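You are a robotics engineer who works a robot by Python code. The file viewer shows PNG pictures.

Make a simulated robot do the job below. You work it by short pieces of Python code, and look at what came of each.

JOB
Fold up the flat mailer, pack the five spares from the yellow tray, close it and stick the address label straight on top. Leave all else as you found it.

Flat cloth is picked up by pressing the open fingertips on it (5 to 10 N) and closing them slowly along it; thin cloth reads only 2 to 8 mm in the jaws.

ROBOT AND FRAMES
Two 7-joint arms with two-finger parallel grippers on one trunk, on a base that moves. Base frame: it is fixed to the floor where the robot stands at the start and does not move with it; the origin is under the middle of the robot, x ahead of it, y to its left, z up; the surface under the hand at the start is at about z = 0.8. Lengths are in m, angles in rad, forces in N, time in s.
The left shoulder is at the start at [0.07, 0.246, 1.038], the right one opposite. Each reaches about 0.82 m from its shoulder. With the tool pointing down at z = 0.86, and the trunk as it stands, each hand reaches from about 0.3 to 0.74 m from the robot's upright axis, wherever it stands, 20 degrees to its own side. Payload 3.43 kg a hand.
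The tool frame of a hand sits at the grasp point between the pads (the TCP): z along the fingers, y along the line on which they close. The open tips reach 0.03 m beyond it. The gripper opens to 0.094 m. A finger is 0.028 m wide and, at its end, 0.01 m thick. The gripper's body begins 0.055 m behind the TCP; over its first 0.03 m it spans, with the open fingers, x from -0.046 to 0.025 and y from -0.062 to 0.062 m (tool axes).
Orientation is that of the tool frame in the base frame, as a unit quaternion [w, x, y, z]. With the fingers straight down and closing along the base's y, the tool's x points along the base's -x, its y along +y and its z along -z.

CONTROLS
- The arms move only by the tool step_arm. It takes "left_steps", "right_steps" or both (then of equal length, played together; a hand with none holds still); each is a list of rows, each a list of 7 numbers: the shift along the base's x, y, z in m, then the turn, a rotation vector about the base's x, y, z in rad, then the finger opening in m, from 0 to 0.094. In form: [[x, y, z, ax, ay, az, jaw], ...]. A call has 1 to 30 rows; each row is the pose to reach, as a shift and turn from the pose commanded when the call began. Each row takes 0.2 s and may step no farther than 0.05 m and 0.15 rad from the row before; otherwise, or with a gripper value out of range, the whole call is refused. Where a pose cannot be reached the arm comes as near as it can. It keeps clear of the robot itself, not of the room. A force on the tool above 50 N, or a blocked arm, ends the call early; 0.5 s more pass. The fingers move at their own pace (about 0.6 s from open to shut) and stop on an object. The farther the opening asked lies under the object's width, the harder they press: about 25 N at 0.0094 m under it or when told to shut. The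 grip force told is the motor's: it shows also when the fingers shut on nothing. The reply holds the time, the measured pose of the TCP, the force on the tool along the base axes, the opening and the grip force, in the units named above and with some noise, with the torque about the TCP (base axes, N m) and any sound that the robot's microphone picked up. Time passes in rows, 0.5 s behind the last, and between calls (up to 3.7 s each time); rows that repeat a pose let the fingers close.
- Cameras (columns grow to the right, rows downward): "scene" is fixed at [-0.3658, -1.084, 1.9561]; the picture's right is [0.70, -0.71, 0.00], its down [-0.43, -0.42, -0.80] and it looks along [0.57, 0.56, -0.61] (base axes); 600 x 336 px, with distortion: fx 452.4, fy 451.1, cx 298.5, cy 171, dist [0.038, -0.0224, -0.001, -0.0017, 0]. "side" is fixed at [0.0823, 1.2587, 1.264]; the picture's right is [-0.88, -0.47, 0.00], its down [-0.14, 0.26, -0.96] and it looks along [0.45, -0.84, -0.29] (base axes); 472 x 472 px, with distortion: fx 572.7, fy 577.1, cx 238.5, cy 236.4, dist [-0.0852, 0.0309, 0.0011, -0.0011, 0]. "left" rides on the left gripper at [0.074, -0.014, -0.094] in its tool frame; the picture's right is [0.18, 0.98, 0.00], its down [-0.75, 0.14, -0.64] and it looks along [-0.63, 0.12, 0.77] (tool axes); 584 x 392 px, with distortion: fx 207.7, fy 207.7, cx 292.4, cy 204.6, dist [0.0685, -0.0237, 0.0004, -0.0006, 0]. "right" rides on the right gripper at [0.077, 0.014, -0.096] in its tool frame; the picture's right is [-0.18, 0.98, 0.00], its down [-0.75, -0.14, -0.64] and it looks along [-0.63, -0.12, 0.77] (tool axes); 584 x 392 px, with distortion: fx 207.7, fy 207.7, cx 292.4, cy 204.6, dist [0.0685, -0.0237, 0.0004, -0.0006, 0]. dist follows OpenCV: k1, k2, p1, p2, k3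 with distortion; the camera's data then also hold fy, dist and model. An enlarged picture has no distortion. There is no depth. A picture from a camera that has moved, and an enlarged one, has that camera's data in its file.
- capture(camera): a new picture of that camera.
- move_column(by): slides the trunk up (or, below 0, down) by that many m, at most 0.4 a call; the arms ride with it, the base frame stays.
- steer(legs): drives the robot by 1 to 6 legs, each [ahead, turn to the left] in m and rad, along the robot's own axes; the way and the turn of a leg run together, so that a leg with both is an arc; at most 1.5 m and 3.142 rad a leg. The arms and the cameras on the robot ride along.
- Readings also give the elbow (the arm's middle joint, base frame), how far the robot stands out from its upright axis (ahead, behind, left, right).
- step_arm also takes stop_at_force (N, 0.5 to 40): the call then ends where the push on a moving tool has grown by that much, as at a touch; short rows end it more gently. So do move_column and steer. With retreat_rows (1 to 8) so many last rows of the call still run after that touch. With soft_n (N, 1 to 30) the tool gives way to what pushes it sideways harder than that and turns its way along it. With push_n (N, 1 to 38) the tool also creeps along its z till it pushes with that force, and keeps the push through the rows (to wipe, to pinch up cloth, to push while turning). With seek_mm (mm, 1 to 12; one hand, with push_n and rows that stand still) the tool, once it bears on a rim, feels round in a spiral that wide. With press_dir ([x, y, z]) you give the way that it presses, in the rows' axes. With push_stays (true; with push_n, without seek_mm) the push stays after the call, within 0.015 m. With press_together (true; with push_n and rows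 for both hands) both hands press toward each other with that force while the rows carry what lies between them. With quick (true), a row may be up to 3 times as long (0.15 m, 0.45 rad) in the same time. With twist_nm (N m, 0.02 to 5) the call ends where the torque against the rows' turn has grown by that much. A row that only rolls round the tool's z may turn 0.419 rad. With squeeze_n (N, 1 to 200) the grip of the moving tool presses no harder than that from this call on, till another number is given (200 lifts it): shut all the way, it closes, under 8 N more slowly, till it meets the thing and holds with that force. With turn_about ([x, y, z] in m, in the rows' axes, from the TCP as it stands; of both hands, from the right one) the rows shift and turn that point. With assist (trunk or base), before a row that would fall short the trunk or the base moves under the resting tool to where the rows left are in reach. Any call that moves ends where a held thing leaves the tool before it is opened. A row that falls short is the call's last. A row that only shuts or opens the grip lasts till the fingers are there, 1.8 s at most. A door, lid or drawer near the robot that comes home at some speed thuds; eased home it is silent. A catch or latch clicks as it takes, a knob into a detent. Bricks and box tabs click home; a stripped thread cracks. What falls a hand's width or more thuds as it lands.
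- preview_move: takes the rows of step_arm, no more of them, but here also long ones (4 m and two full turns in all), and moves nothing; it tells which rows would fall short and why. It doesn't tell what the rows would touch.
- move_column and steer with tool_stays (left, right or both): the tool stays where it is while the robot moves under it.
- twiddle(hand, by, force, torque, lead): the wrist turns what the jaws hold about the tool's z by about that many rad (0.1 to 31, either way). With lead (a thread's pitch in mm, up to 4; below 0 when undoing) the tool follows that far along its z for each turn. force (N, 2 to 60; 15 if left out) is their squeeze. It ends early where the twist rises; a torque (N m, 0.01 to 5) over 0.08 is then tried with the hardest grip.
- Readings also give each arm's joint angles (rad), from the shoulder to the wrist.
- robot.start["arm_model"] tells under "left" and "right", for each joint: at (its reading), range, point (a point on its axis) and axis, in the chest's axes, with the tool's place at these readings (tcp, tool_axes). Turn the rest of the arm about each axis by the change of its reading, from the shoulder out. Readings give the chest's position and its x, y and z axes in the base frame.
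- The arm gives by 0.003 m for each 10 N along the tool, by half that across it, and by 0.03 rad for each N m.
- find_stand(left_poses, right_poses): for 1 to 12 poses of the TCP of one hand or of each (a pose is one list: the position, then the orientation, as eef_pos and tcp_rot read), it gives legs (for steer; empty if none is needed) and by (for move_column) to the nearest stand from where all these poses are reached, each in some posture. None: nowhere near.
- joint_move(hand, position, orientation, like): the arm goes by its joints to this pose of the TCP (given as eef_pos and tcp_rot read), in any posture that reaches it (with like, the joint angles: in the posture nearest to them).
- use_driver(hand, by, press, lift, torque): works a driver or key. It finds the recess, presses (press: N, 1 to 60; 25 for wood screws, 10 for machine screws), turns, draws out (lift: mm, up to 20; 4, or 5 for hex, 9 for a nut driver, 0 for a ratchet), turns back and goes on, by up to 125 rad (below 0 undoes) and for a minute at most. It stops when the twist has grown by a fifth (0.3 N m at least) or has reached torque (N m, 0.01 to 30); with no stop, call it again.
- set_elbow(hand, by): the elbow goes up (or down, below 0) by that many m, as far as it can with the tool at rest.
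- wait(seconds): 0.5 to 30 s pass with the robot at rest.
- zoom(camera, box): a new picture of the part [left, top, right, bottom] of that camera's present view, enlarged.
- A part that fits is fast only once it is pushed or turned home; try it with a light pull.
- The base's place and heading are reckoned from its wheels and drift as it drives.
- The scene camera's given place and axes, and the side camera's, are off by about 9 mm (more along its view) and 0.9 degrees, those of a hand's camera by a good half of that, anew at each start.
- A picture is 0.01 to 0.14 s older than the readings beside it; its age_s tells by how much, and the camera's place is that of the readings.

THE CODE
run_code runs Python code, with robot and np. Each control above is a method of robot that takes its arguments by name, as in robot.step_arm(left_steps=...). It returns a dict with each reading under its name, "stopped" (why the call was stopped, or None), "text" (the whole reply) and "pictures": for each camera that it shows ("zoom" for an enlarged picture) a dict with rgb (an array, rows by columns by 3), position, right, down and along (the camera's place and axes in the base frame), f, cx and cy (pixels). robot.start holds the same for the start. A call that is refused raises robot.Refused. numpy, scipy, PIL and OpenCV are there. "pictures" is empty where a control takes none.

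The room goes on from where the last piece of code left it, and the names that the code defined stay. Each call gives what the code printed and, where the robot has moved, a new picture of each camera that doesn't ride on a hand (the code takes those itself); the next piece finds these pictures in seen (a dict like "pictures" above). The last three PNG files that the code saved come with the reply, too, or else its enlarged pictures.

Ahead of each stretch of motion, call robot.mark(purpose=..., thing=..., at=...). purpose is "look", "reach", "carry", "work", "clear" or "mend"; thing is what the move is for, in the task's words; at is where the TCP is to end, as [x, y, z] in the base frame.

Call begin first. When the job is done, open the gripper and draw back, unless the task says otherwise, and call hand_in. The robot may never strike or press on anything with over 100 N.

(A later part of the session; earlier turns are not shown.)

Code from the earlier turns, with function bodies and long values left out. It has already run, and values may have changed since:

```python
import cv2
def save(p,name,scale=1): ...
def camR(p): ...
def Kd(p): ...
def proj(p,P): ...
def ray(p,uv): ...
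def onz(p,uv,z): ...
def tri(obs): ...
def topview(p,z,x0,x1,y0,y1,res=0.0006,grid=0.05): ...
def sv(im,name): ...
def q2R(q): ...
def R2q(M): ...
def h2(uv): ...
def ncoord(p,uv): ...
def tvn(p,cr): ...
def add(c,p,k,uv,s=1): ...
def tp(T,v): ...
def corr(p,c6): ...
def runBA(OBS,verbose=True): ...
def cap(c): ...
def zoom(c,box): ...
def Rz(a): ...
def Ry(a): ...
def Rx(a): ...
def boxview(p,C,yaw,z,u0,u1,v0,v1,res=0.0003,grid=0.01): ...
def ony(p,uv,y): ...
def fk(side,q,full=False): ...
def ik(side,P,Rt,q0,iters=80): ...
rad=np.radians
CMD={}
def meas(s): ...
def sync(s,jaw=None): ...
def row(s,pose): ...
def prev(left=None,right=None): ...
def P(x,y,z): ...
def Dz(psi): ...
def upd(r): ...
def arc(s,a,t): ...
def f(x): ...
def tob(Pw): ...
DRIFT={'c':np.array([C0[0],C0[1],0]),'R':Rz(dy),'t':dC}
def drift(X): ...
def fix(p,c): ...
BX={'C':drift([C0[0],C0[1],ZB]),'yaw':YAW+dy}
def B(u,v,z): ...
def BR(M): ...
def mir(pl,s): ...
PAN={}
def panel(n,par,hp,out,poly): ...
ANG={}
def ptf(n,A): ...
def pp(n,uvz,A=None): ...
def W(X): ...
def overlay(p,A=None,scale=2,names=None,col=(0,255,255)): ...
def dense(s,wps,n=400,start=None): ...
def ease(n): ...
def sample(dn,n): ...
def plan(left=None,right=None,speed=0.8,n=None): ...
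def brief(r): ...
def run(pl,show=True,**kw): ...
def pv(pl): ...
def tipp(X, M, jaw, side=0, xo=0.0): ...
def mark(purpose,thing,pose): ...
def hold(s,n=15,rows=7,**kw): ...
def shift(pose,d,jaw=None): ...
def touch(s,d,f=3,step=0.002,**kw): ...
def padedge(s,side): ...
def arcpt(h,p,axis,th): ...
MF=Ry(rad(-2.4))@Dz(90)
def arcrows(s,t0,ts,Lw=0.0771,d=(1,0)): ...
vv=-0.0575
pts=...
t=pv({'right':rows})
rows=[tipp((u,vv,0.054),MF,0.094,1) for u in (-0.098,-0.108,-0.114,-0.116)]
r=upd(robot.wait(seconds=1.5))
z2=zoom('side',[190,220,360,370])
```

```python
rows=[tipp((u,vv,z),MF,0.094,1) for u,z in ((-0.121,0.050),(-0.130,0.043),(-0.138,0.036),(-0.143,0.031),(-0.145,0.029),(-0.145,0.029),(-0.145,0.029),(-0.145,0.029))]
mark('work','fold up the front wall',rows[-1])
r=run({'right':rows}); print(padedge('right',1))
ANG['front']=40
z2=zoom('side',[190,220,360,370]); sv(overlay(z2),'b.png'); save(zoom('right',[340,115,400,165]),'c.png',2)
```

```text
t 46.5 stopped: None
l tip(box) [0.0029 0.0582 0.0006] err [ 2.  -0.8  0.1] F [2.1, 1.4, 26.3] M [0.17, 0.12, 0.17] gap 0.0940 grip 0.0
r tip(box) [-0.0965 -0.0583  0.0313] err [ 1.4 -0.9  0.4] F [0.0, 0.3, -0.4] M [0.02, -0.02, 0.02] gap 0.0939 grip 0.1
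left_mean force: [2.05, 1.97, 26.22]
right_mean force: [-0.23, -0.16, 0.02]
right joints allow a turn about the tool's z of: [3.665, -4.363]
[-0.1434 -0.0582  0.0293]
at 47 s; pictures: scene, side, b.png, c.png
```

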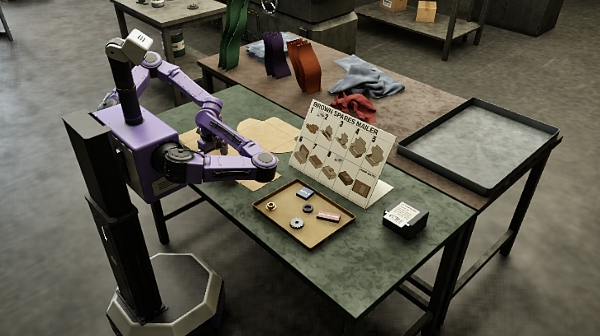

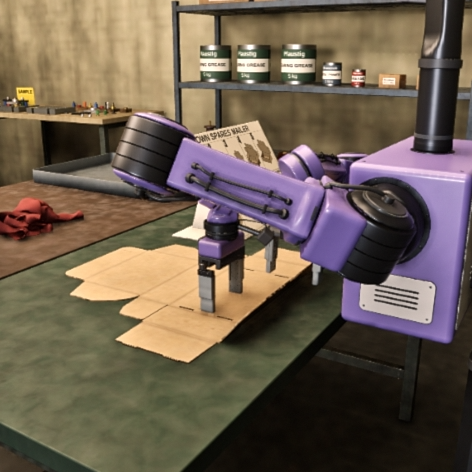

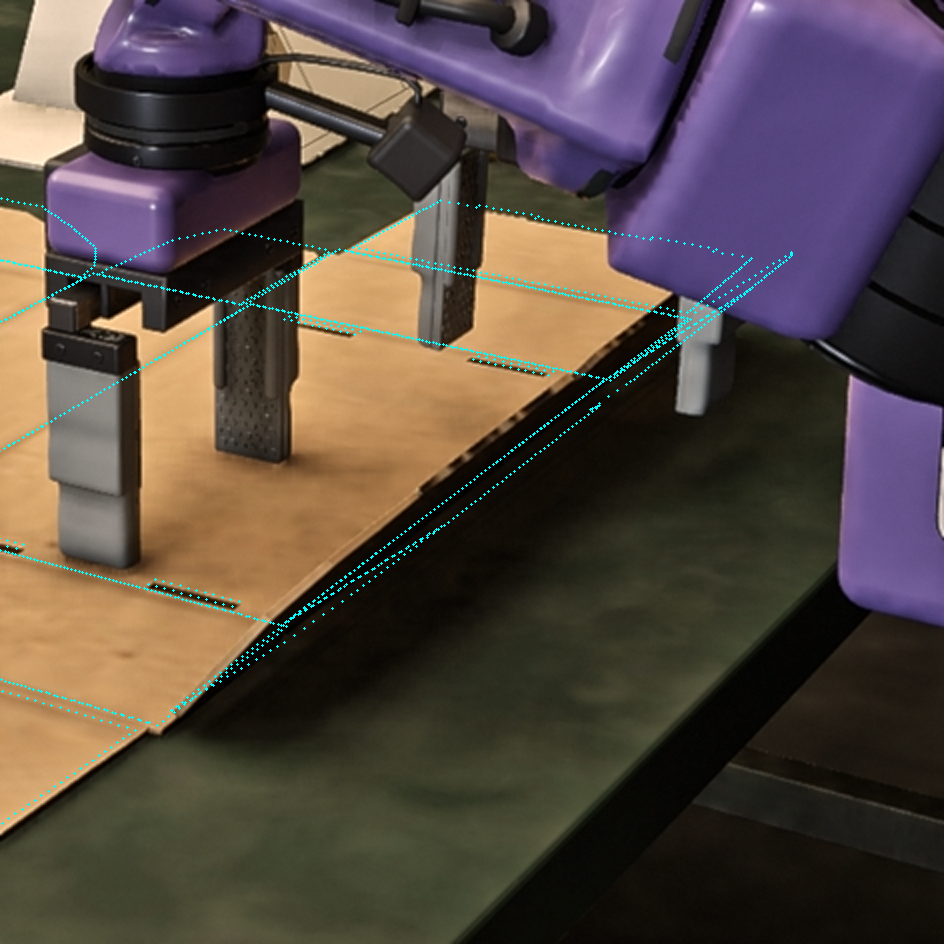

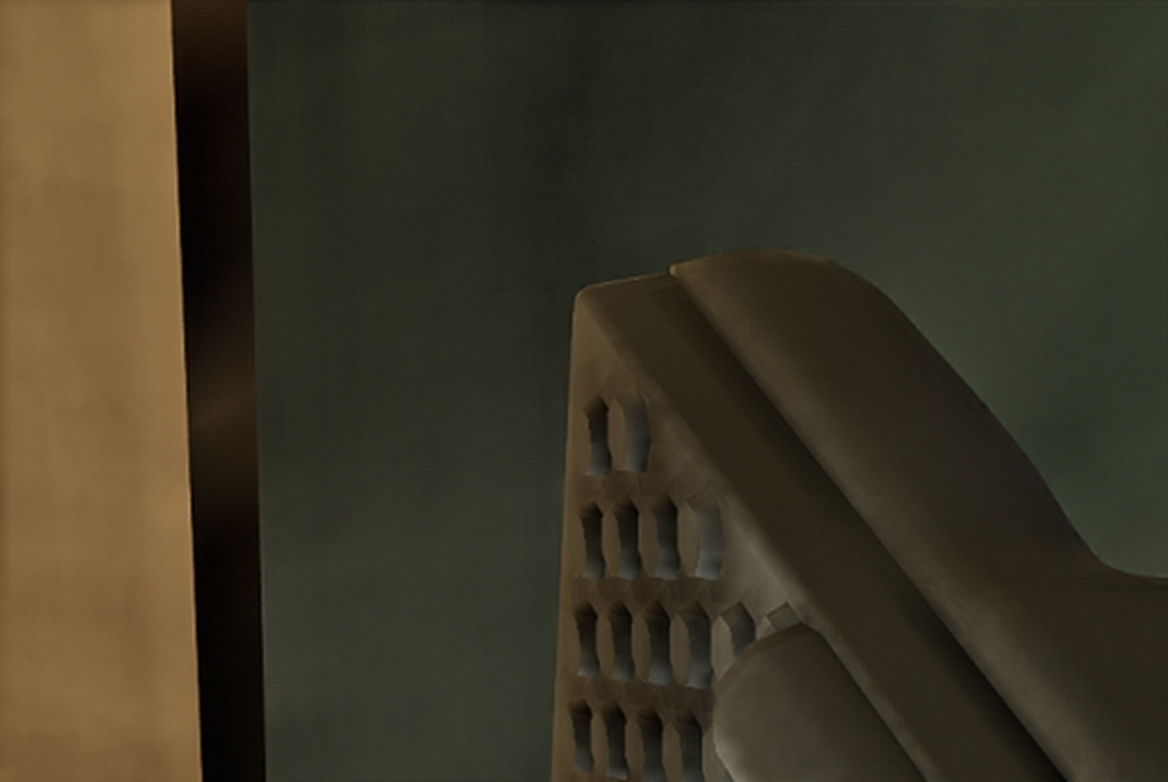

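```python
def fitang(p,name,pt,uv,joint=None,A=None):
    A=dict(ANG if A is None else A); joint=joint or name; best=None
    for a in np.arange(-60,200,0.25):
        A[joint]=a; e=np.linalg.norm(proj(p,W(pp(name,pt,A)))[0]-np.array(uv))
        if best is None or e<best[0]: best=(e,a)
    return best
za=zoom('right',[310,115,400,175]); zb=zoom('side',[215,280,305,370])
r=upd(robot.wait(seconds=3))
zc=zoom('right',[310,115,400,175])
ANG['front']=50
sv(np.hstack([za['rgb'],zc['rgb']]),'a.png'); sv(overlay(zb),'b.png'); print(brief(r))
```

```text
t 49.5 stopped: None
l tip(box) [0.0029 0.0582 0.0006] err [ 2.  -0.8  0.1] F [1.8, 0.7, 26.0] M [0.15, 0.08, 0.23] gap 0.0940 grip 0.0
r tip(box) [-0.0964 -0.0583  0.0314] err [ 1.5 -0.9  0.5] F [1.0, 0.2, 0.6] M [-0.02, -0.01, 0.02] gap 0.0939 grip 0.0
left_mean force: [1.72, 1.68, 26.13]
right_mean force: [0.0, -0.08, 0.17]
at 50 s; pictures: scene, side, a.png, b.png
```

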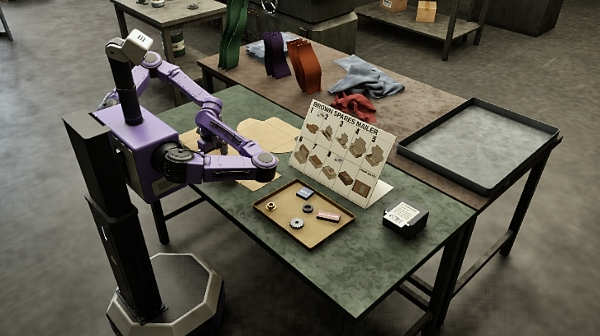

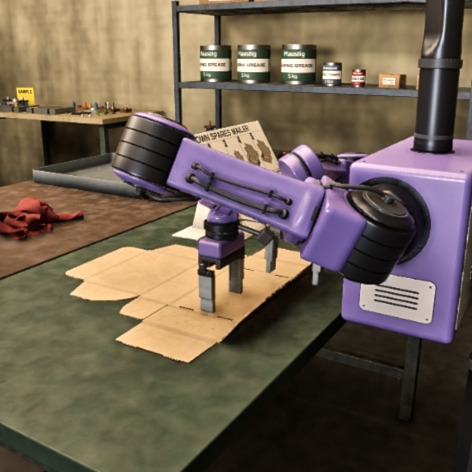

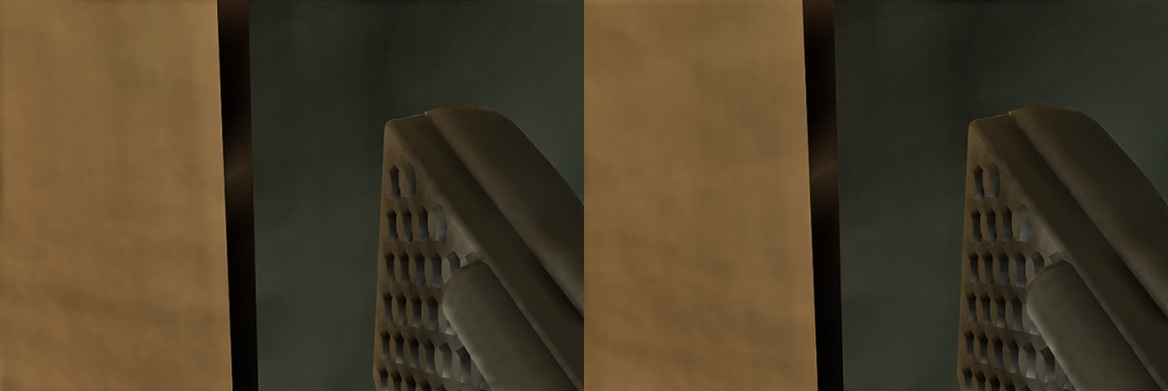

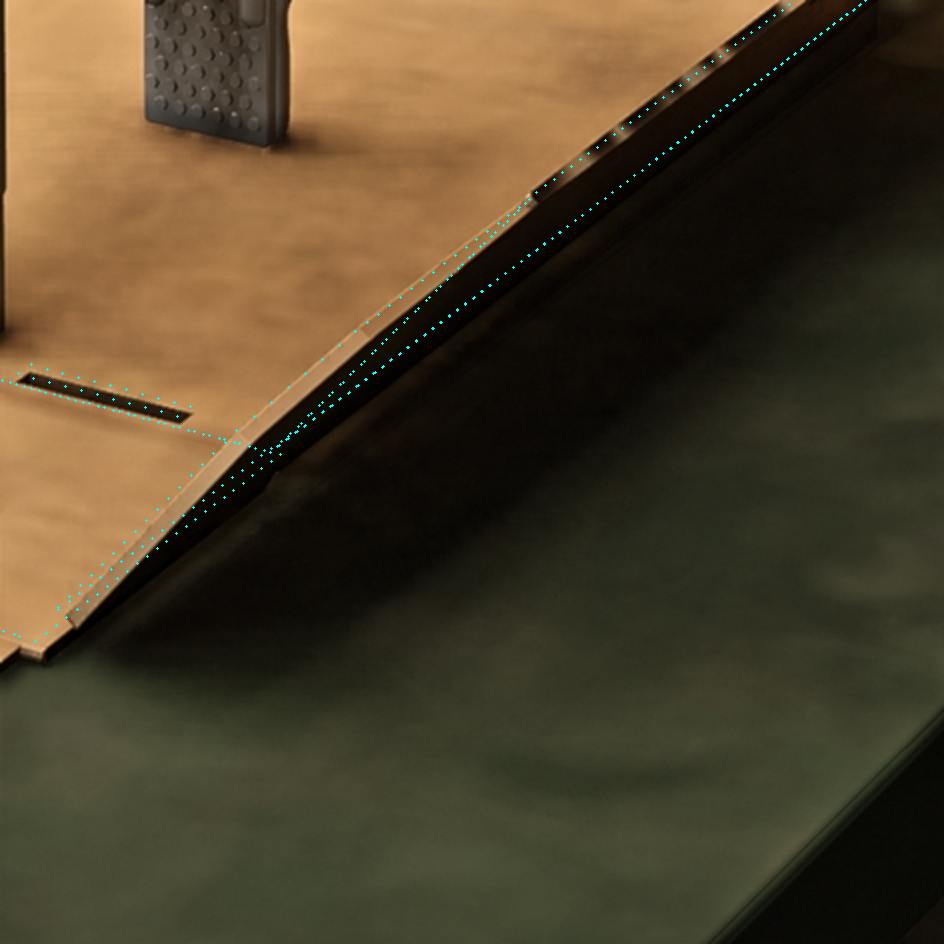

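```python
HU=-0.079
def fw(th,rr): return (HU-rr*np.cos(rad(th))-0.002*np.sin(rad(th)),rr*np.sin(rad(th))-0.002*np.cos(rad(th)))
pts=[(-0.139,0.040),(-0.128,0.047)]+[fw(t,rr) for t,rr in ((57,0.066),(70,0.062),(85,0.060),(100,0.060),(114,0.060),(127,0.060),(138,0.060),(145,0.060),(148,0.060),(148,0.060),(148,0.060))]
vv=-0.06
rows=[tipp((u,vv,z),MF,0.094,1) for u,z in pts]
t=pv({'right':rows}); print(t)
if t.startswith('every'):
    mark('work','fold up the front wall',rows[-1])
    r=run({'right':rows}); print(padedge('right',1))
    ANG['front']=148
    z1=zoom('side',[190,220,360,370]); sv(overlay(z1),'a.png')
    rows=[tipp((u,vv,z),MF,0.094,1) for u,z in [fw(t,0.06) for t in (142,130,115,100,85,72,64,61)]]
    r=run({'right':rows}); print(padedge('right',1))
    ANG['front']=80
    z2=zoom('side',[190,220,360,370]); sv(overlay(z2),'b.png'); sv(overlay(cap('right')),'c.png')
```

```text
every row is in reach
t 52.3 stopped: None
l tip(box) [0.0029 0.0582 0.0006] err [ 2.  -0.8  0.1] F [3.5, 1.9, 25.9] M [0.14, 0.06, 0.18] gap 0.0940 grip 0.0
r tip(box) [ 0.018  -0.0603  0.0397] err [ 0.7 -0.5  4.3] F [-4.1, 0.4, 9.5] M [0.01, 0.56, 0.02] gap 0.0939 grip 0.1
left_mean force: [3.94, 1.34, 25.13]
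right_mean force: [-4.79, 0.47, 10.97]
right joints allow a turn about the tool's z of: [2.269, -2.967]
[-0.0289 -0.0603  0.0385]
t 54.7 stopped: None
l tip(box) [0.0029 0.0582 0.0006] err [ 2.  -0.8  0.1] F [1.4, 2.2, 26.0] M [0.19, 0.04, 0.19] gap 0.0940 grip 0.1
r tip(box) [-0.0616 -0.0608  0.053 ] err [ 1.2 -0.9 -0.4] F [-0.4, -0.5, -0.4] M [0.01, 0.01, 0.01] gap 0.0939 grip 0.0
right joints allow a turn about the tool's z of: [3.142, -2.269]
[-0.1085 -0.0607  0.0509]
at 55 s; pictures: scene, side, a.png, b.png, c.png
```

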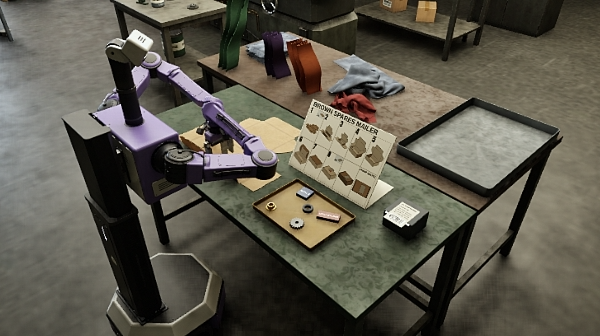

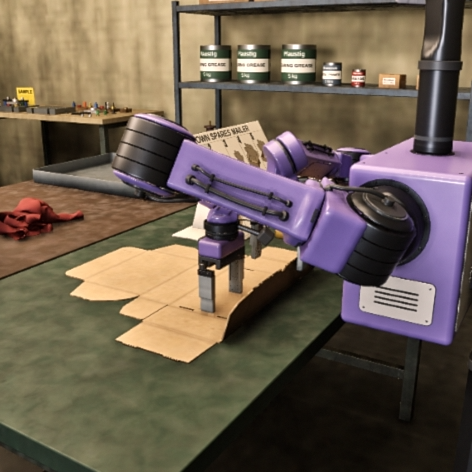

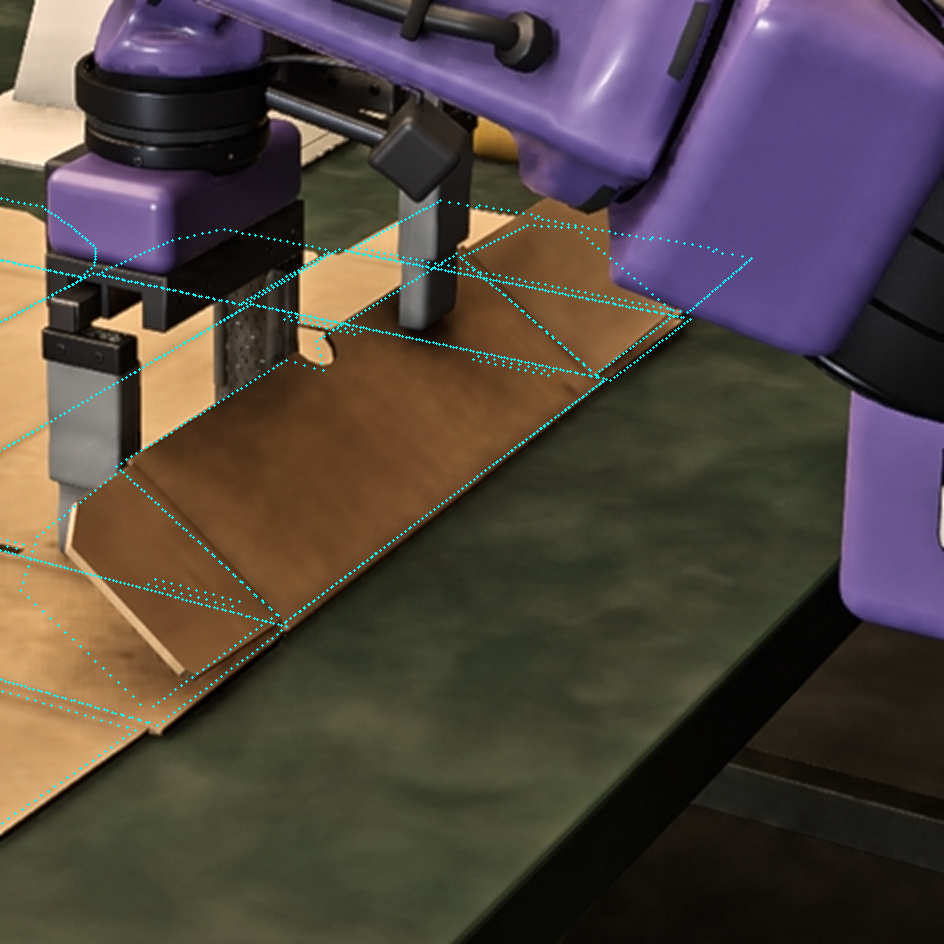

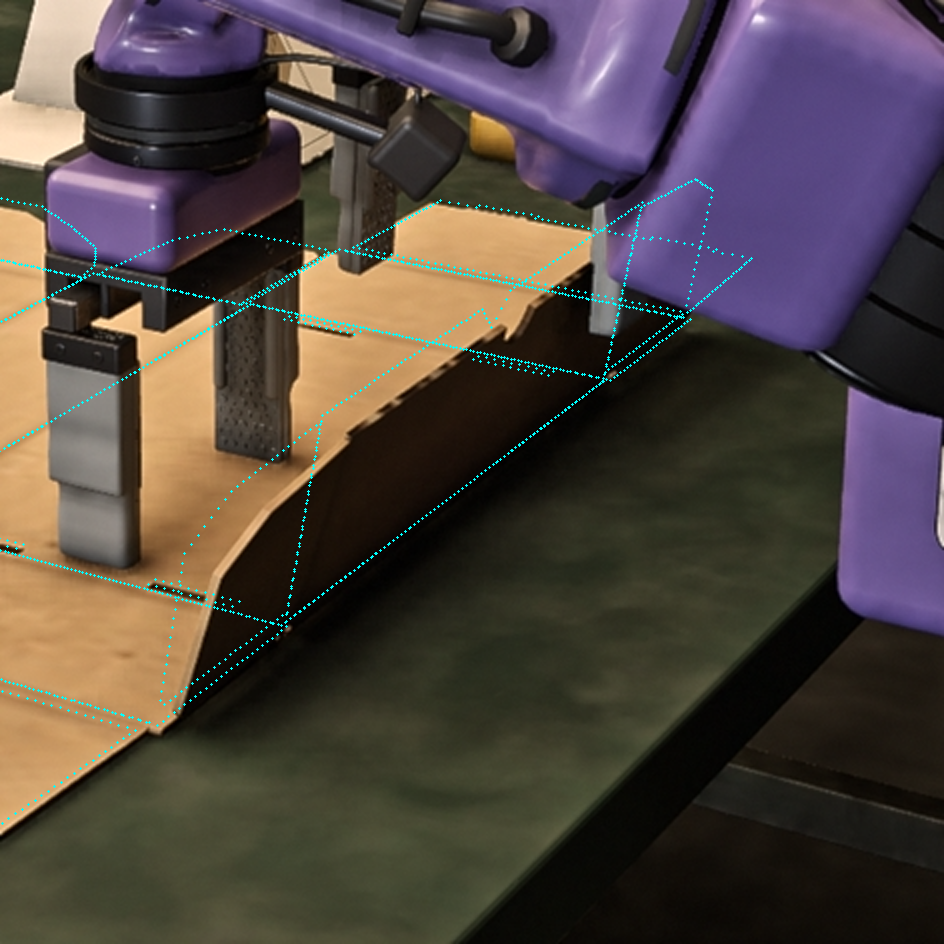

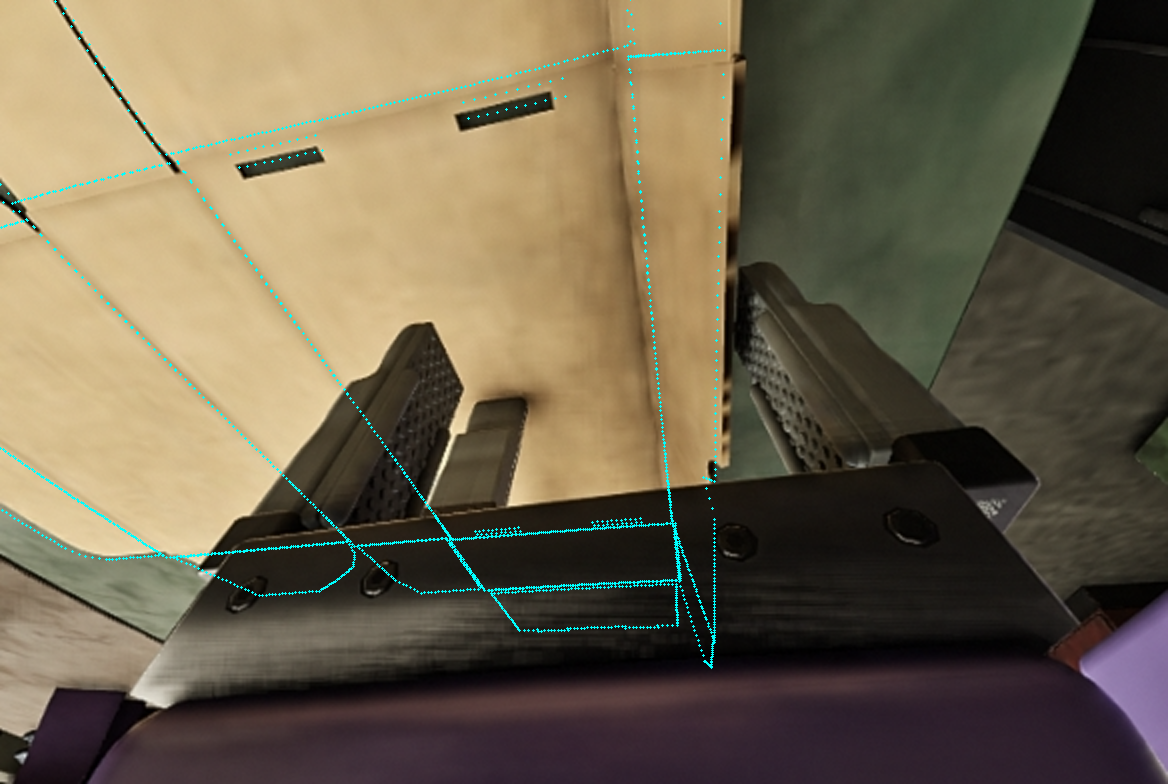

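```python
def slots(p,show=None):
    out={}
    for k,(u,v) in dict(LF=(.0435,.1192),LN=(-.0435,.1192),RF=(.0435,-.1192),RN=(-.0435,-.1192)).items():
        uv=proj(p,W([[u+a,v+b,0] for a in(-.022,.022) for b in(-.008,.008)])); h,w=p['rgb'].shape[:2]
        if uv.min()<0 or uv[:,0].max()>w or uv[:,1].max()>h: continue
        im=boxview(p,BX['C'],BX['yaw'],BX['C'][2],u-0.026,u+0.026,v-0.011,v+0.011,res=0.0002,grid=0)
        g=im[...,0].astype(float); bg=np.percentile(g,70); m=(g<(bg+np.percentile(g,3))/2).astype(np.uint8)
        n,lab,st,ce=cv2.connectedComponentsWithStats(m)
        for i in range(1,n):
            if 140<st[i,3]<200 and st[i,2]<45 and st[i,4]>1200: out[k]=(np.array([u,v]),np.array([u+0.026-ce[i,1]*0.0002,v+0.011-ce[i,0]*0.0002]))
    return out
def zbox(c,X,m=15):
    p=cap(c); uv=proj(p,W(X)); h,w=p['rgb'].shape[:2]; uv=uv[uv[:,0]>-5000]
    return zoom(c,[max(0,uv[:,0].min()-m),max(0,uv[:,1].min()-m),min(w,uv[:,0].max()+m),min(h,uv[:,1].max()+m)])
base4=[[a,b,0] for a in(-.08,.08) for b in(-.135,.135)]
for c in('left','right','side','scene'):
    p=zbox(c,base4,5) if c in('side','scene') else cap(c)
    print(c,{k:((b-a)*1000).round(1).tolist() for k,(a,b) in slots(p).items()})
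ANG['front']=70
sv(overlay(zoom('side',[190,220,360,370])),'a.png'); sv(overlay(cap('left')),'b.png'); save(zoom('right',[340,115,400,165]),'c.png',2)
```

```text
left {'LN': [0.9, -0.7]}
right {'RF': [1.2, 3.2], 'RN': [4.2, 2.6]}
side {'LF': [-3.0, 4.0]}
scene {'LF': [-7.4, -9.0]}
at 55 s; pictures: a.png, b.png, c.png
```

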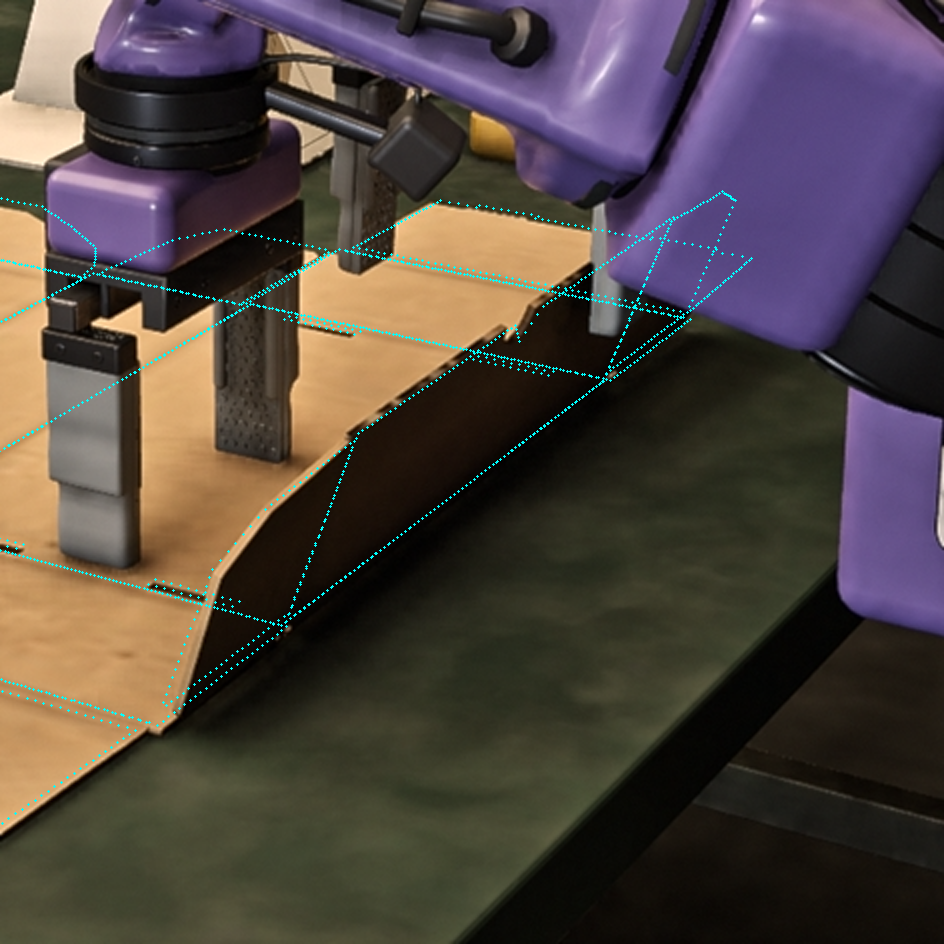

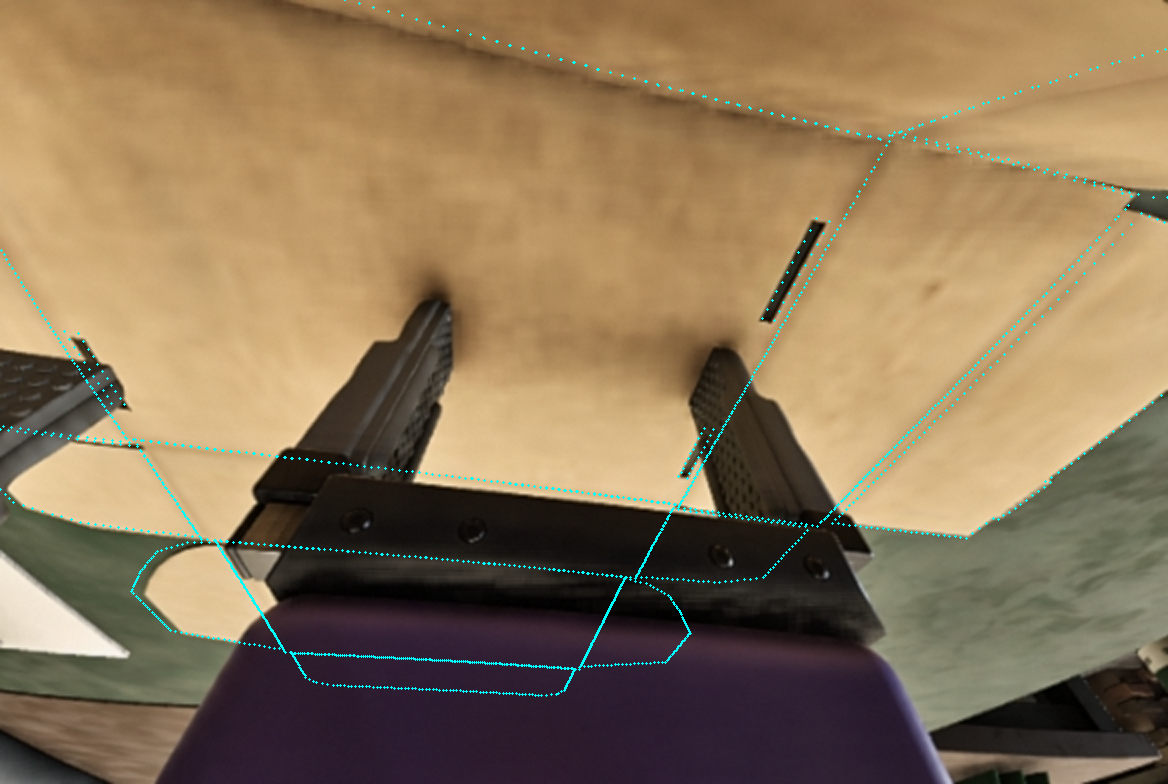

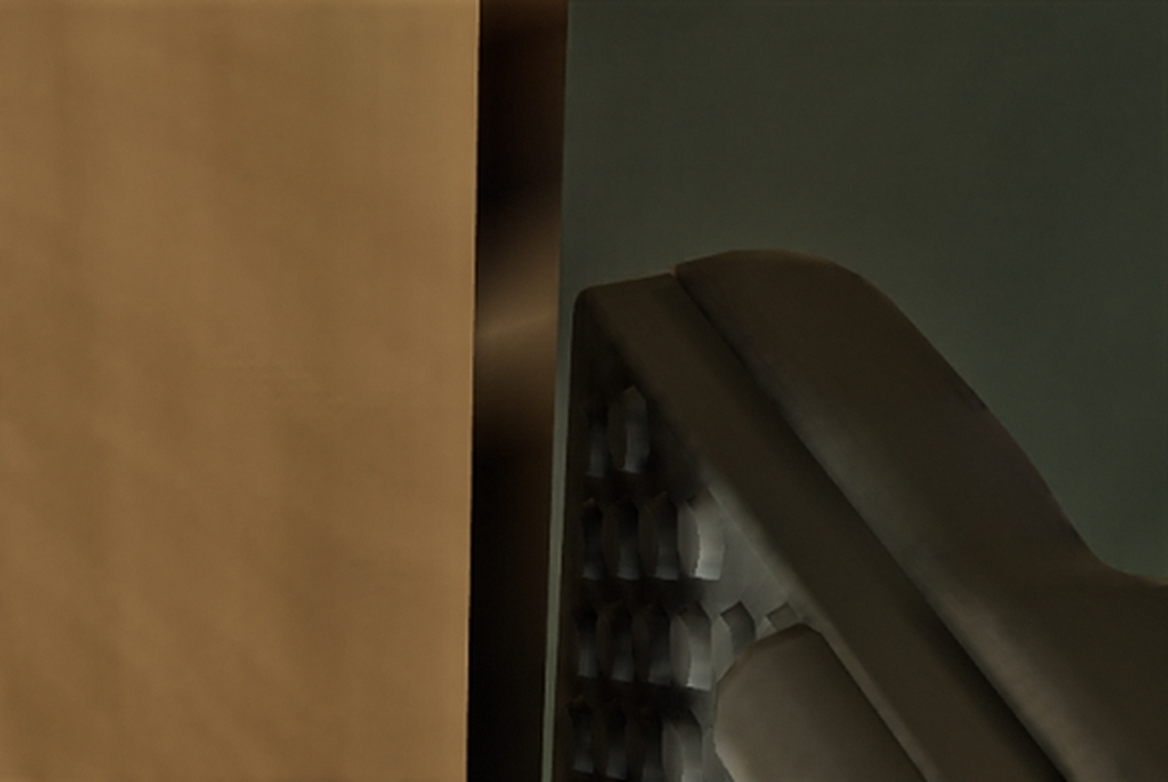

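```python
DRIFT['t']=DRIFT['t']+np.array([0,0,0.0016])
BX['C']=B(0.002,0,0); BX['yaw']+=rad(0.45)
def gboxes(s,g):
    h=g/2; cy=-0.014 if s=='left' else 0.014; bx={}
    for n,sg in(('p',1),('m',-1)):
        def Y(a,b): return (min(sg*a,sg*b),max(sg*a,sg*b))
        bx['tip'+n]=((-.014,.014),Y(h,h+.010),(0.002,.03)); bx['fin'+n]=((-.0145,.0145),Y(h,h+.015),(-.042,.002)); bx['car'+n]=((-.016,.016),Y(h,h+.016),(-.055,-.042))
    bx['house']=((-.025,.025),(-.054,.054),(-.106,-.055)); bx['bump']=((-.046,-.025),(-.03,.03),(-.102,-.064))
    bx['ring']=((-.033,.033),(-.033,.033),(-.14,-.106)); bx['wrist']=((-.042,.042),(-.042,.042),(-.235,-.14))
    bx['cam']=((.06,.102),(cy-.02,cy+.02),(-.122,-.08))
    return bx
from matplotlib.path import Path as MPath
SAMP={}
for n,p in PAN.items():
    if n.startswith('slot'): continue
    q=p['poly'][:,:2]; pts=[]
    for a,b in zip(q,np.roll(q,-1,0)): pts+=list(a+(b-a)*np.linspace(0,1,max(2,int(np.linalg.norm(a-b)/0.002)))[:,None])
    g=np.array([(x,y) for x in np.arange(q[:,0].min(),q[:,0].max(),0.004) for y in np.arange(q[:,1].min(),q[:,1].max(),0.004)])
    pts+=list(g[MPath(q).contains_points(g)]); SAMP[n]=np.c_[np.array(pts),np.full(len(pts),-0.0015)]
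def sdbox(Q,b):
    lo=np.array([x[0] for x in b]); hi=np.array([x[1] for x in b]); d=np.maximum(lo-Q,Q-hi)
    return np.linalg.norm(np.maximum(d,0),axis=1)+np.minimum(d.max(1),0)
def clear(s,pose,A,lim=0.008,names=None,parts=None):
    out=[]; gb=gboxes(s,pose[2])
    for n in (names or SAMP):
        Q=(W(pp(n,SAMP[n],A))-pose[0])@pose[1]
        for k,b in gb.items():
            if parts and k not in parts: continue
            d=sdbox(Q,b).min()-0.0015
            if d<lim: out.append((n,k,round(d*1000,1)))
    for k,b in gb.items():
        if parts and k not in parts: continue
        zmin=min((pose[0]+pose[1]@np.array([x,y,z]))[2] for x in b[0] for y in b[1] for z in b[2])-0.800
        if zmin<lim and not k.startswith('tip'): out.append(('table',k,round(zmin*1000,1)))
    return out
def gpts(s,pose):
    pts=[]
    for k,b in gboxes(s,pose[2]).items():
        pts+=[(x,y,z) for x in np.linspace(*b[0],4) for y in np.linspace(*b[1],5) for z in np.linspace(*b[2],4)]
    return np.array(pts)@pose[1].T+pose[0]
def handgap(pl,pr):
    Q=(gpts('left',pl)-pr[0])@pr[1]; d1=min((sdbox(Q,b).min(),k) for k,b in gboxes('right',pr[2]).items())
    Q=(gpts('right',pr)-pl[0])@pl[1]; d2=min((sdbox(Q,b).min(),k) for k,b in gboxes('left',pl[2]).items())
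    return round(min(d1[0],d2[0])*1000,1),'R'+d1[1],'L'+d2[1]
def earorbit(s,ear,A,eps,rho,z,M,jaw,side,parts):
    # finger middle placed so that it just touches the ear's outer face at each angle
    out=[]; sg=1 if ear[-1]=='L' else -1; fb=-1 if ear[1]=='f' else 1
    for e in eps:
        A2=dict(A); A2[ear]=e
        t=np.array([-fb*np.sin(rad(e)),sg*np.cos(rad(e)),0]); n=np.array([fb*np.cos(rad(e)),sg*np.sin(rad(e)),0])
        c0=np.array([fb*0.081,sg*0.1225,z])+rho*t
        for off in np.arange(0.06,-0.03,-0.0005):
            c=c0+off*n; pose=tipp(c,M,jaw,side); pose=(pose[0]-side*0.005*pose[1][:,1],pose[1],jaw)
            cl=clear(s,pose,A2,lim=0.0,names=[ear],parts=parts)
            if cl: break
        out.append((e,c,pose,cl,A2))
    return out
ANG['front']=71
orb=earorbit('right','efR',dict(ANG,front=76),[0,15,30,45,60,75,90,105,120,135,150,162,172],0.052,0.012,Dz(90),0.094,1,['tipp','finp','carp'])
for e,c,pose,cl,A2 in orb: print(e,c.round(4),clear('right',pose,A2,lim=0.004),handgap(CMD['left'],pose))
```

```text
Traceback (most recent call last):
  File "code37", line 13, in <module>
    from matplotlib.path import Path as MPath
ModuleNotFoundError: No module named 'matplotlib'
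at 55 s; pictures: none, as the robot has not moved
```

```python
SAMP={}
for n,p in PAN.items():
    if n.startswith('slot'): continue
    q=p['poly'][:,:2]; pts=[]
    for a,b in zip(q,np.roll(q,-1,0)): pts+=list(a+(b-a)*np.linspace(0,1,max(2,int(np.linalg.norm(a-b)/0.002)))[:,None])
    qq=(q*1000).astype(np.float32)
    pts+=[np.array((x,y)) for x in np.arange(q[:,0].min(),q[:,0].max(),0.004) for y in np.arange(q[:,1].min(),q[:,1].max(),0.004) if cv2.pointPolygonTest(qq,(float(x*1000),float(y*1000)),False)>0]
    SAMP[n]=np.c_[np.array(pts),np.full(len(pts),-0.0015)]
for p in PAN.values(): p['hp'][2]=-0.0015
def sdbox(Q,b):
    lo=np.array([x[0] for x in b]); hi=np.array([x[1] for x in b]); d=np.maximum(lo-Q,Q-hi)
    return np.linalg.norm(np.maximum(d,0),axis=1)+np.minimum(d.max(1),0)
def clear(s,pose,A,lim=0.008,names=None,parts=None):
    out=[]; gb=gboxes(s,pose[2])
    for n in (names or SAMP):
        Q=(W(pp(n,SAMP[n],A))-pose[0])@pose[1]
        for k,b in gb.items():
            if parts and k not in parts: continue
            d=sdbox(Q,b).min()-0.0015
            if d<lim: out.append((n,k,round(float(d)*1000,1)))
    for k,b in gb.items():
        if parts and k not in parts: continue
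        zmin=min((pose[0]+pose[1]@np.array([x,y,z]))[2] for x in b[0] for y in b[1] for z in b[2])-0.800
        if zmin<lim and not k.startswith('tip'): out.append(('table',k,round(float(zmin)*1000,1)))
    return out
def gpts(s,pose):
    pts=[]
    for k,b in gboxes(s,pose[2]).items():
        pts+=[(x,y,z) for x in np.linspace(*b[0],4) for y in np.linspace(*b[1],5) for z in np.linspace(*b[2],4)]
    return np.array(pts)@pose[1].T+pose[0]
def handgap(pl,pr):
    Q=(gpts('left',pl)-pr[0])@pr[1]; d1=min((sdbox(Q,b).min(),k) for k,b in gboxes('right',pr[2]).items())
    Q=(gpts('right',pr)-pl[0])@pl[1]; d2=min((sdbox(Q,b).min(),k) for k,b in gboxes('left',pl[2]).items())
    return round(float(min(d1[0],d2[0]))*1000,1),'R'+d1[1],'L'+d2[1]
def earorbit(s,ear,A,eps,rho,z,M,jaw,side,parts):
    out=[]; sg=1 if ear[-1]=='L' else -1; fb=-1 if ear[1]=='f' else 1
    for e in eps:
        A2=dict(A); A2[ear]=e
        t=np.array([-fb*np.sin(rad(e)),sg*np.cos(rad(e)),0]); n=np.array([fb*np.cos(rad(e)),sg*np.sin(rad(e)),0])
        c0=np.array([fb*0.081,sg*0.1225,z])+rho*t
        for off in np.arange(0.06,-0.03,-0.0005):
            c=c0+off*n; pose=tipp(c,M,jaw,side); pose=(pose[0]-side*0.005*pose[1][:,1],pose[1],jaw)
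            cl=clear(s,pose,A2,lim=0.0,names=[ear],parts=parts)
            if cl: break
        out.append((e,c,pose,cl,A2))
    return out
ANG['front']=71
orb=earorbit('right','efR',dict(ANG,front=76),[0,15,30,45,60,75,90,105,120,135,150,162,172],0.050,0.012,Dz(90),0.094,1,['tipp','finp','carp'])
for e,c,pose,cl,A2 in orb: print(e,c.round(4),clear('right',pose,A2,lim=0.004),handgap(CMD['left'],pose))
```

```text
0 [-0.1045 -0.1725  0.012 ] [('efR', 'finp', -0.5)] (124.3, 'Rbump', 'Lcarm')
15 [-0.0937 -0.1777  0.012 ] [('efR', 'finp', -0.5)] (129.3, 'Rbump', 'Lcarm')
30 [-0.0807 -0.1801  0.012 ] [('efR', 'finp', -0.1)] (131.6, 'Rbump', 'Lcarm')
45 [-0.0651 -0.1773  0.012 ] [('efR', 'finp', -0.4)] (128.8, 'Rbump', 'Lcarm')
60 [-0.0502 -0.1692  0.012 ] [('efR', 'finp', -0.1)] (120.8, 'Rbump', 'Lcarm')
75 [-0.0381 -0.1557  0.012 ] [('efR', 'tipp', 2.8), ('efR', 'finp', -0.2), ('efR', 'carp', 3.8)] (107.6, 'Rbump', 'Lcarm')
90 [-0.031  -0.1385  0.012 ] [('efR', 'tipp', 0.5), ('efR', 'finp', -0.0), ('efR', 'carp', 3.1)] (90.7, 'Rbump', 'Lcarm')
105 [-0.0287 -0.1245  0.012 ] [('efR', 'tipp', -0.1), ('efR', 'finp', -0.1)] (77.2, 'Rbump', 'Lcarm')
120 [-0.0304 -0.1101  0.012 ] [('efR', 'tipp', -0.1), ('efR', 'finp', 0.3)] (63.3, 'Rbump', 'Lcarm')
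135 [-0.0365 -0.0963  0.012 ] [('efR', 'tipp', -0.4), ('efR', 'finp', 1.4)] (50.6, 'Rbump', 'Lcarm')
150 [-0.0473 -0.0842  0.012 ] [('efR', 'tipp', -0.4), ('efR', 'finp', 0.8)] (39.8, 'Rbump', 'Lcarm')
162 [-0.0589 -0.0771  0.012 ] [('efR', 'tipp', -0.2), ('efR', 'finp', 1.6)] (33.9, 'Rbump', 'Lcarm')
172 [-0.0691 -0.0737  0.012 ] [('efR', 'tipp', -0.0), ('efR', 'finp', 1.8)] (31.2, 'Rbump', 'Lcarm')
at 55 s; pictures: none, as the robot has not moved
```

```python
M90=Dz(90)
appr=[tipp((-0.113,-0.10,0.038),M90,0.094,1),tipp((-0.112,-0.155,0.016),M90,0.094,1),tipp((-0.107,-0.172,0.012),M90,0.094,1)]
fold=[o[2] for o in orb[1:]]; fold[-1]=shift(fold[-1],(-0.002,0,0))
pl=plan(right=appr+fold,speed=0.32); pl['right']+= [fold[-1]]
t=pv(pl); print(len(pl['right']),t)
if t.startswith('every'):
    mark('work','fold in the right front ear',fold[-1])
    r=run(pl)
    ANG['efR']=172
    sv(overlay(cap('right')),'a.png')
    back=[shift(o[2],(0,0,0.004*i)) for i,o in enumerate(orb[-2:4:-1])]
    back[-1]=shift(back[-1],(0.002,-0.004,0))
    r=run(plan(right=back,speed=0.4))
    ANG['efR']=85
    sv(overlay(cap('right')),'b.png'); sv(overlay(zoom('side',[190,200,360,370])),'c.png')
```

```text
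22 every row is in reach
t 59.2 stopped: None
l tip(box) [0.0014 0.0582 0.0006] err [ 2.  -0.8  0.1] F [1.4, 1.4, 23.8] M [0.16, 0.08, 0.22] gap 0.0940 grip 0.0
r tip(box) [-0.0158 -0.0746  0.0112] err [ 2.9 -1.1 -0.8] F [0.3, 0.4, -0.5] M [0.01, -0.03, -0.03] gap 0.0938 grip 0.1
right joints allow a turn about the tool's z of: [4.014, -4.014]
t 61.4 stopped: None
l tip(box) [0.0014 0.0582 0.0006] err [ 2.  -0.8  0.1] F [2.0, 1.4, 24.9] M [0.14, 0.09, 0.21] gap 0.0940 grip 0.1
r tip(box) [ 0.0174 -0.1608  0.0353] err [ 1.3 -1.2 -0.7] F [-0.3, 0.1, 0.7] M [-0.02, -0.02, 0.01] gap 0.0939 grip 0.0
right joints allow a turn about the tool's z of: [4.363, -3.665]
at 61 s; pictures: scene, side, a.png, b.png, c.png
```

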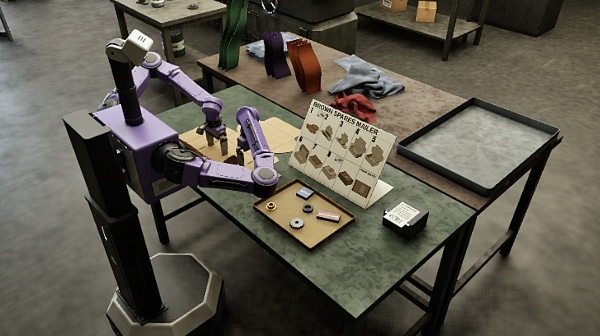

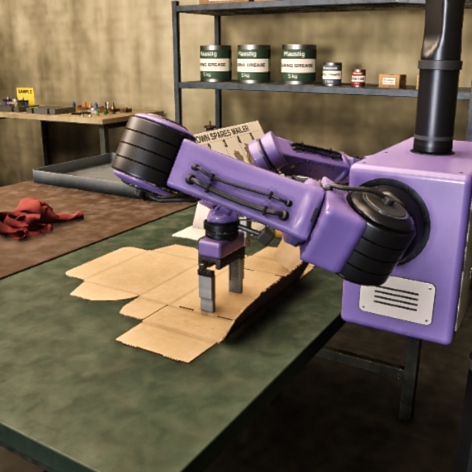

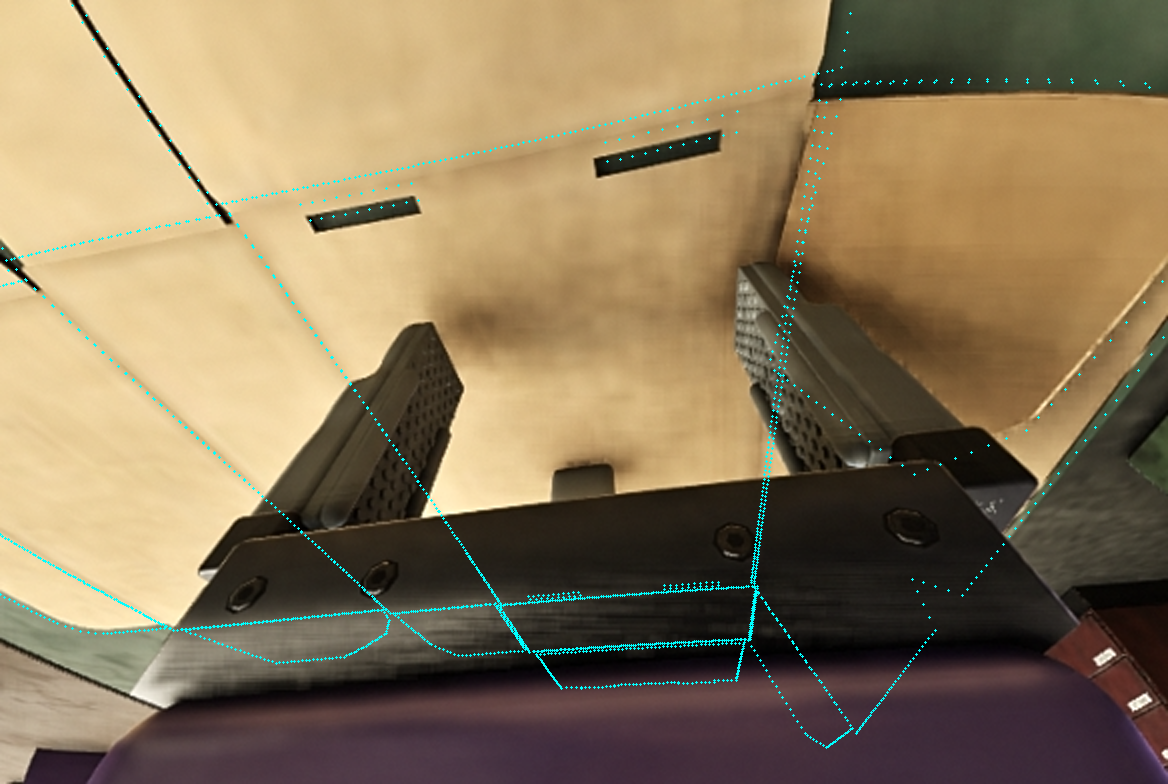

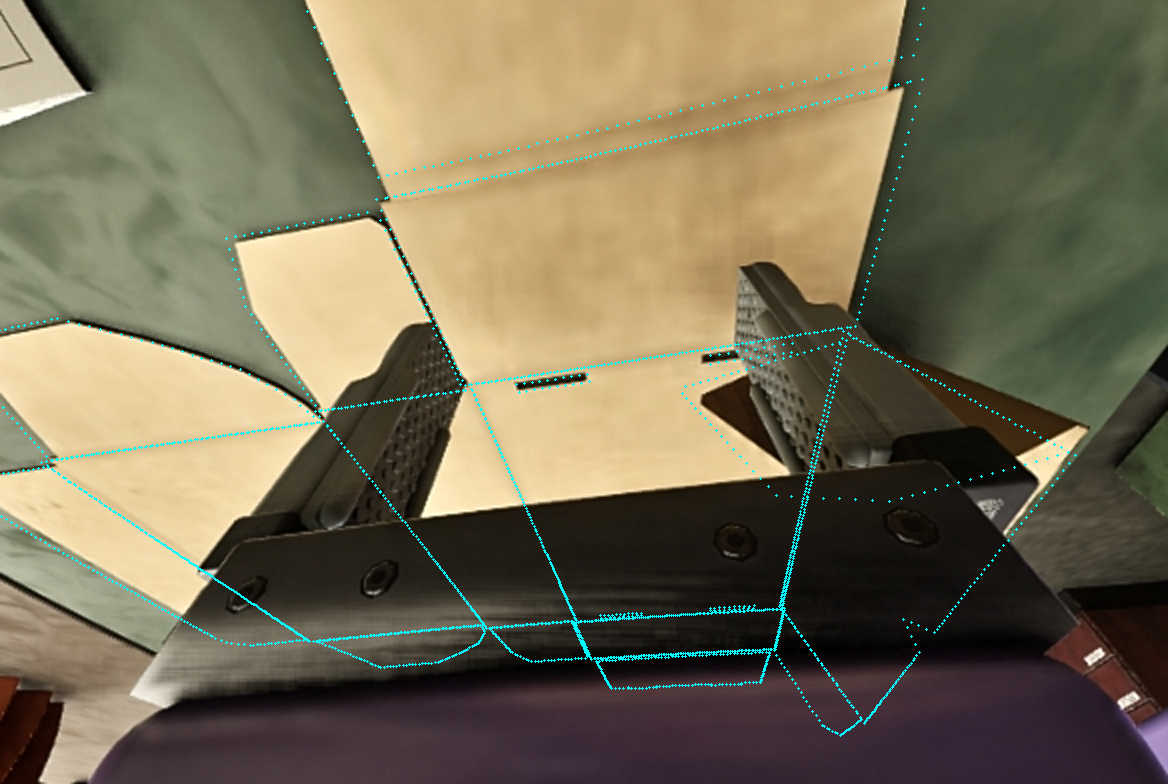

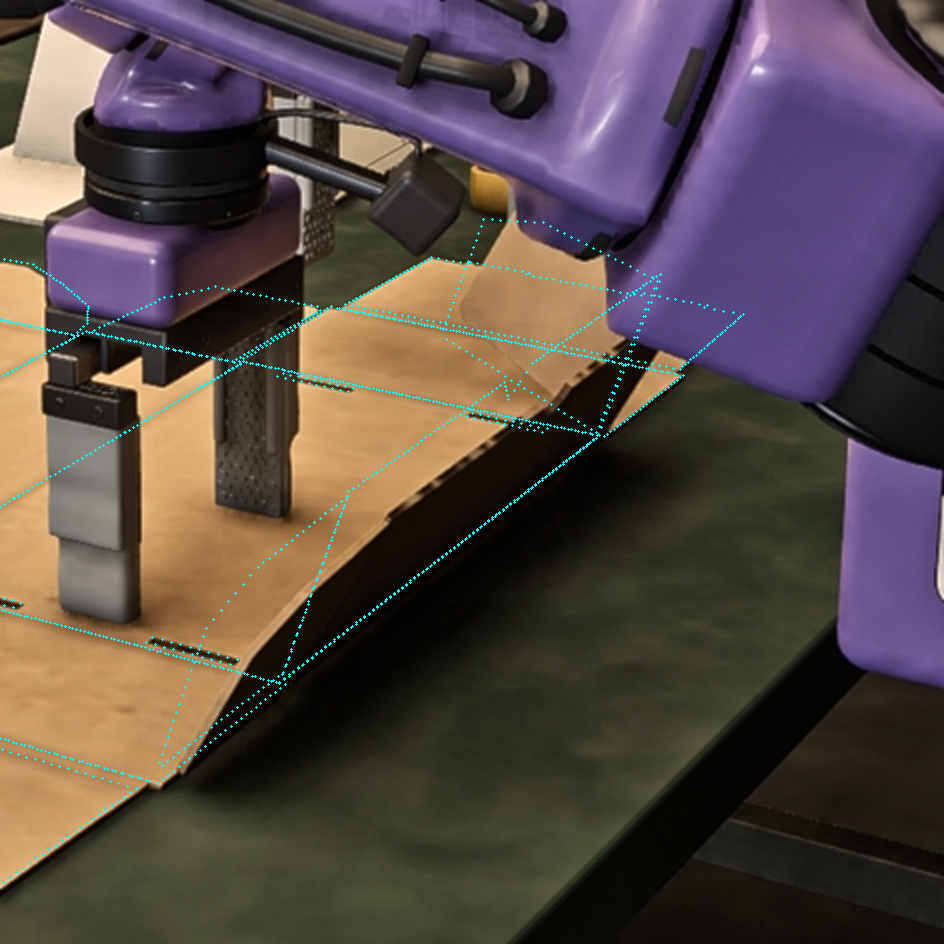

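```python
ANG.update(front=58,efR=86)
MR=Rx(rad(2.4))@Dz(0)
rw=[tipp((0.065,-0.175,0.04),Dz(55),0.094),tipp((0.112,-0.207,0.018),MR,0.094,-1),tipp((0.114,-0.205,0.004),MR,0.094,-1)]
pl=plan(right=rw,speed=0.75); t=pv(pl); print(len(pl['right']),t)
for p in pl['right']: print(clear('right',p,ANG,lim=0.003),handgap(CMD['left'],p))
```

```text
16 every row is in reach
[] (119.3, 'Rbump', 'Lcarm')
[] (120.7, 'Rbump', 'Lhouse')
[] (122.2, 'Rbump', 'Lhouse')
[] (124.6, 'Rbump', 'Lhouse')
[] (127.9, 'Rfinp', 'Lcarm')
[] (123.7, 'Rfinp', 'Lcarm')
[] (120.3, 'Rfinp', 'Lcarm')
[] (118.5, 'Rfinp', 'Lcarm')
[] (118.5, 'Rfinp', 'Lcarm')
[] (120.1, 'Rfinp', 'Lcarm')
[] (121.5, 'Rfinp', 'Lcarm')
[] (120.6, 'Rfinp', 'Lcarm')
[] (121.4, 'Rfinp', 'Lcarm')
[] (123.9, 'Rcarp', 'Lcarm')
[] (125.9, 'Rcarp', 'Lcarm')
[] (125.5, 'Rcarp', 'Lcarm')
at 61 s; pictures: scene, side
```

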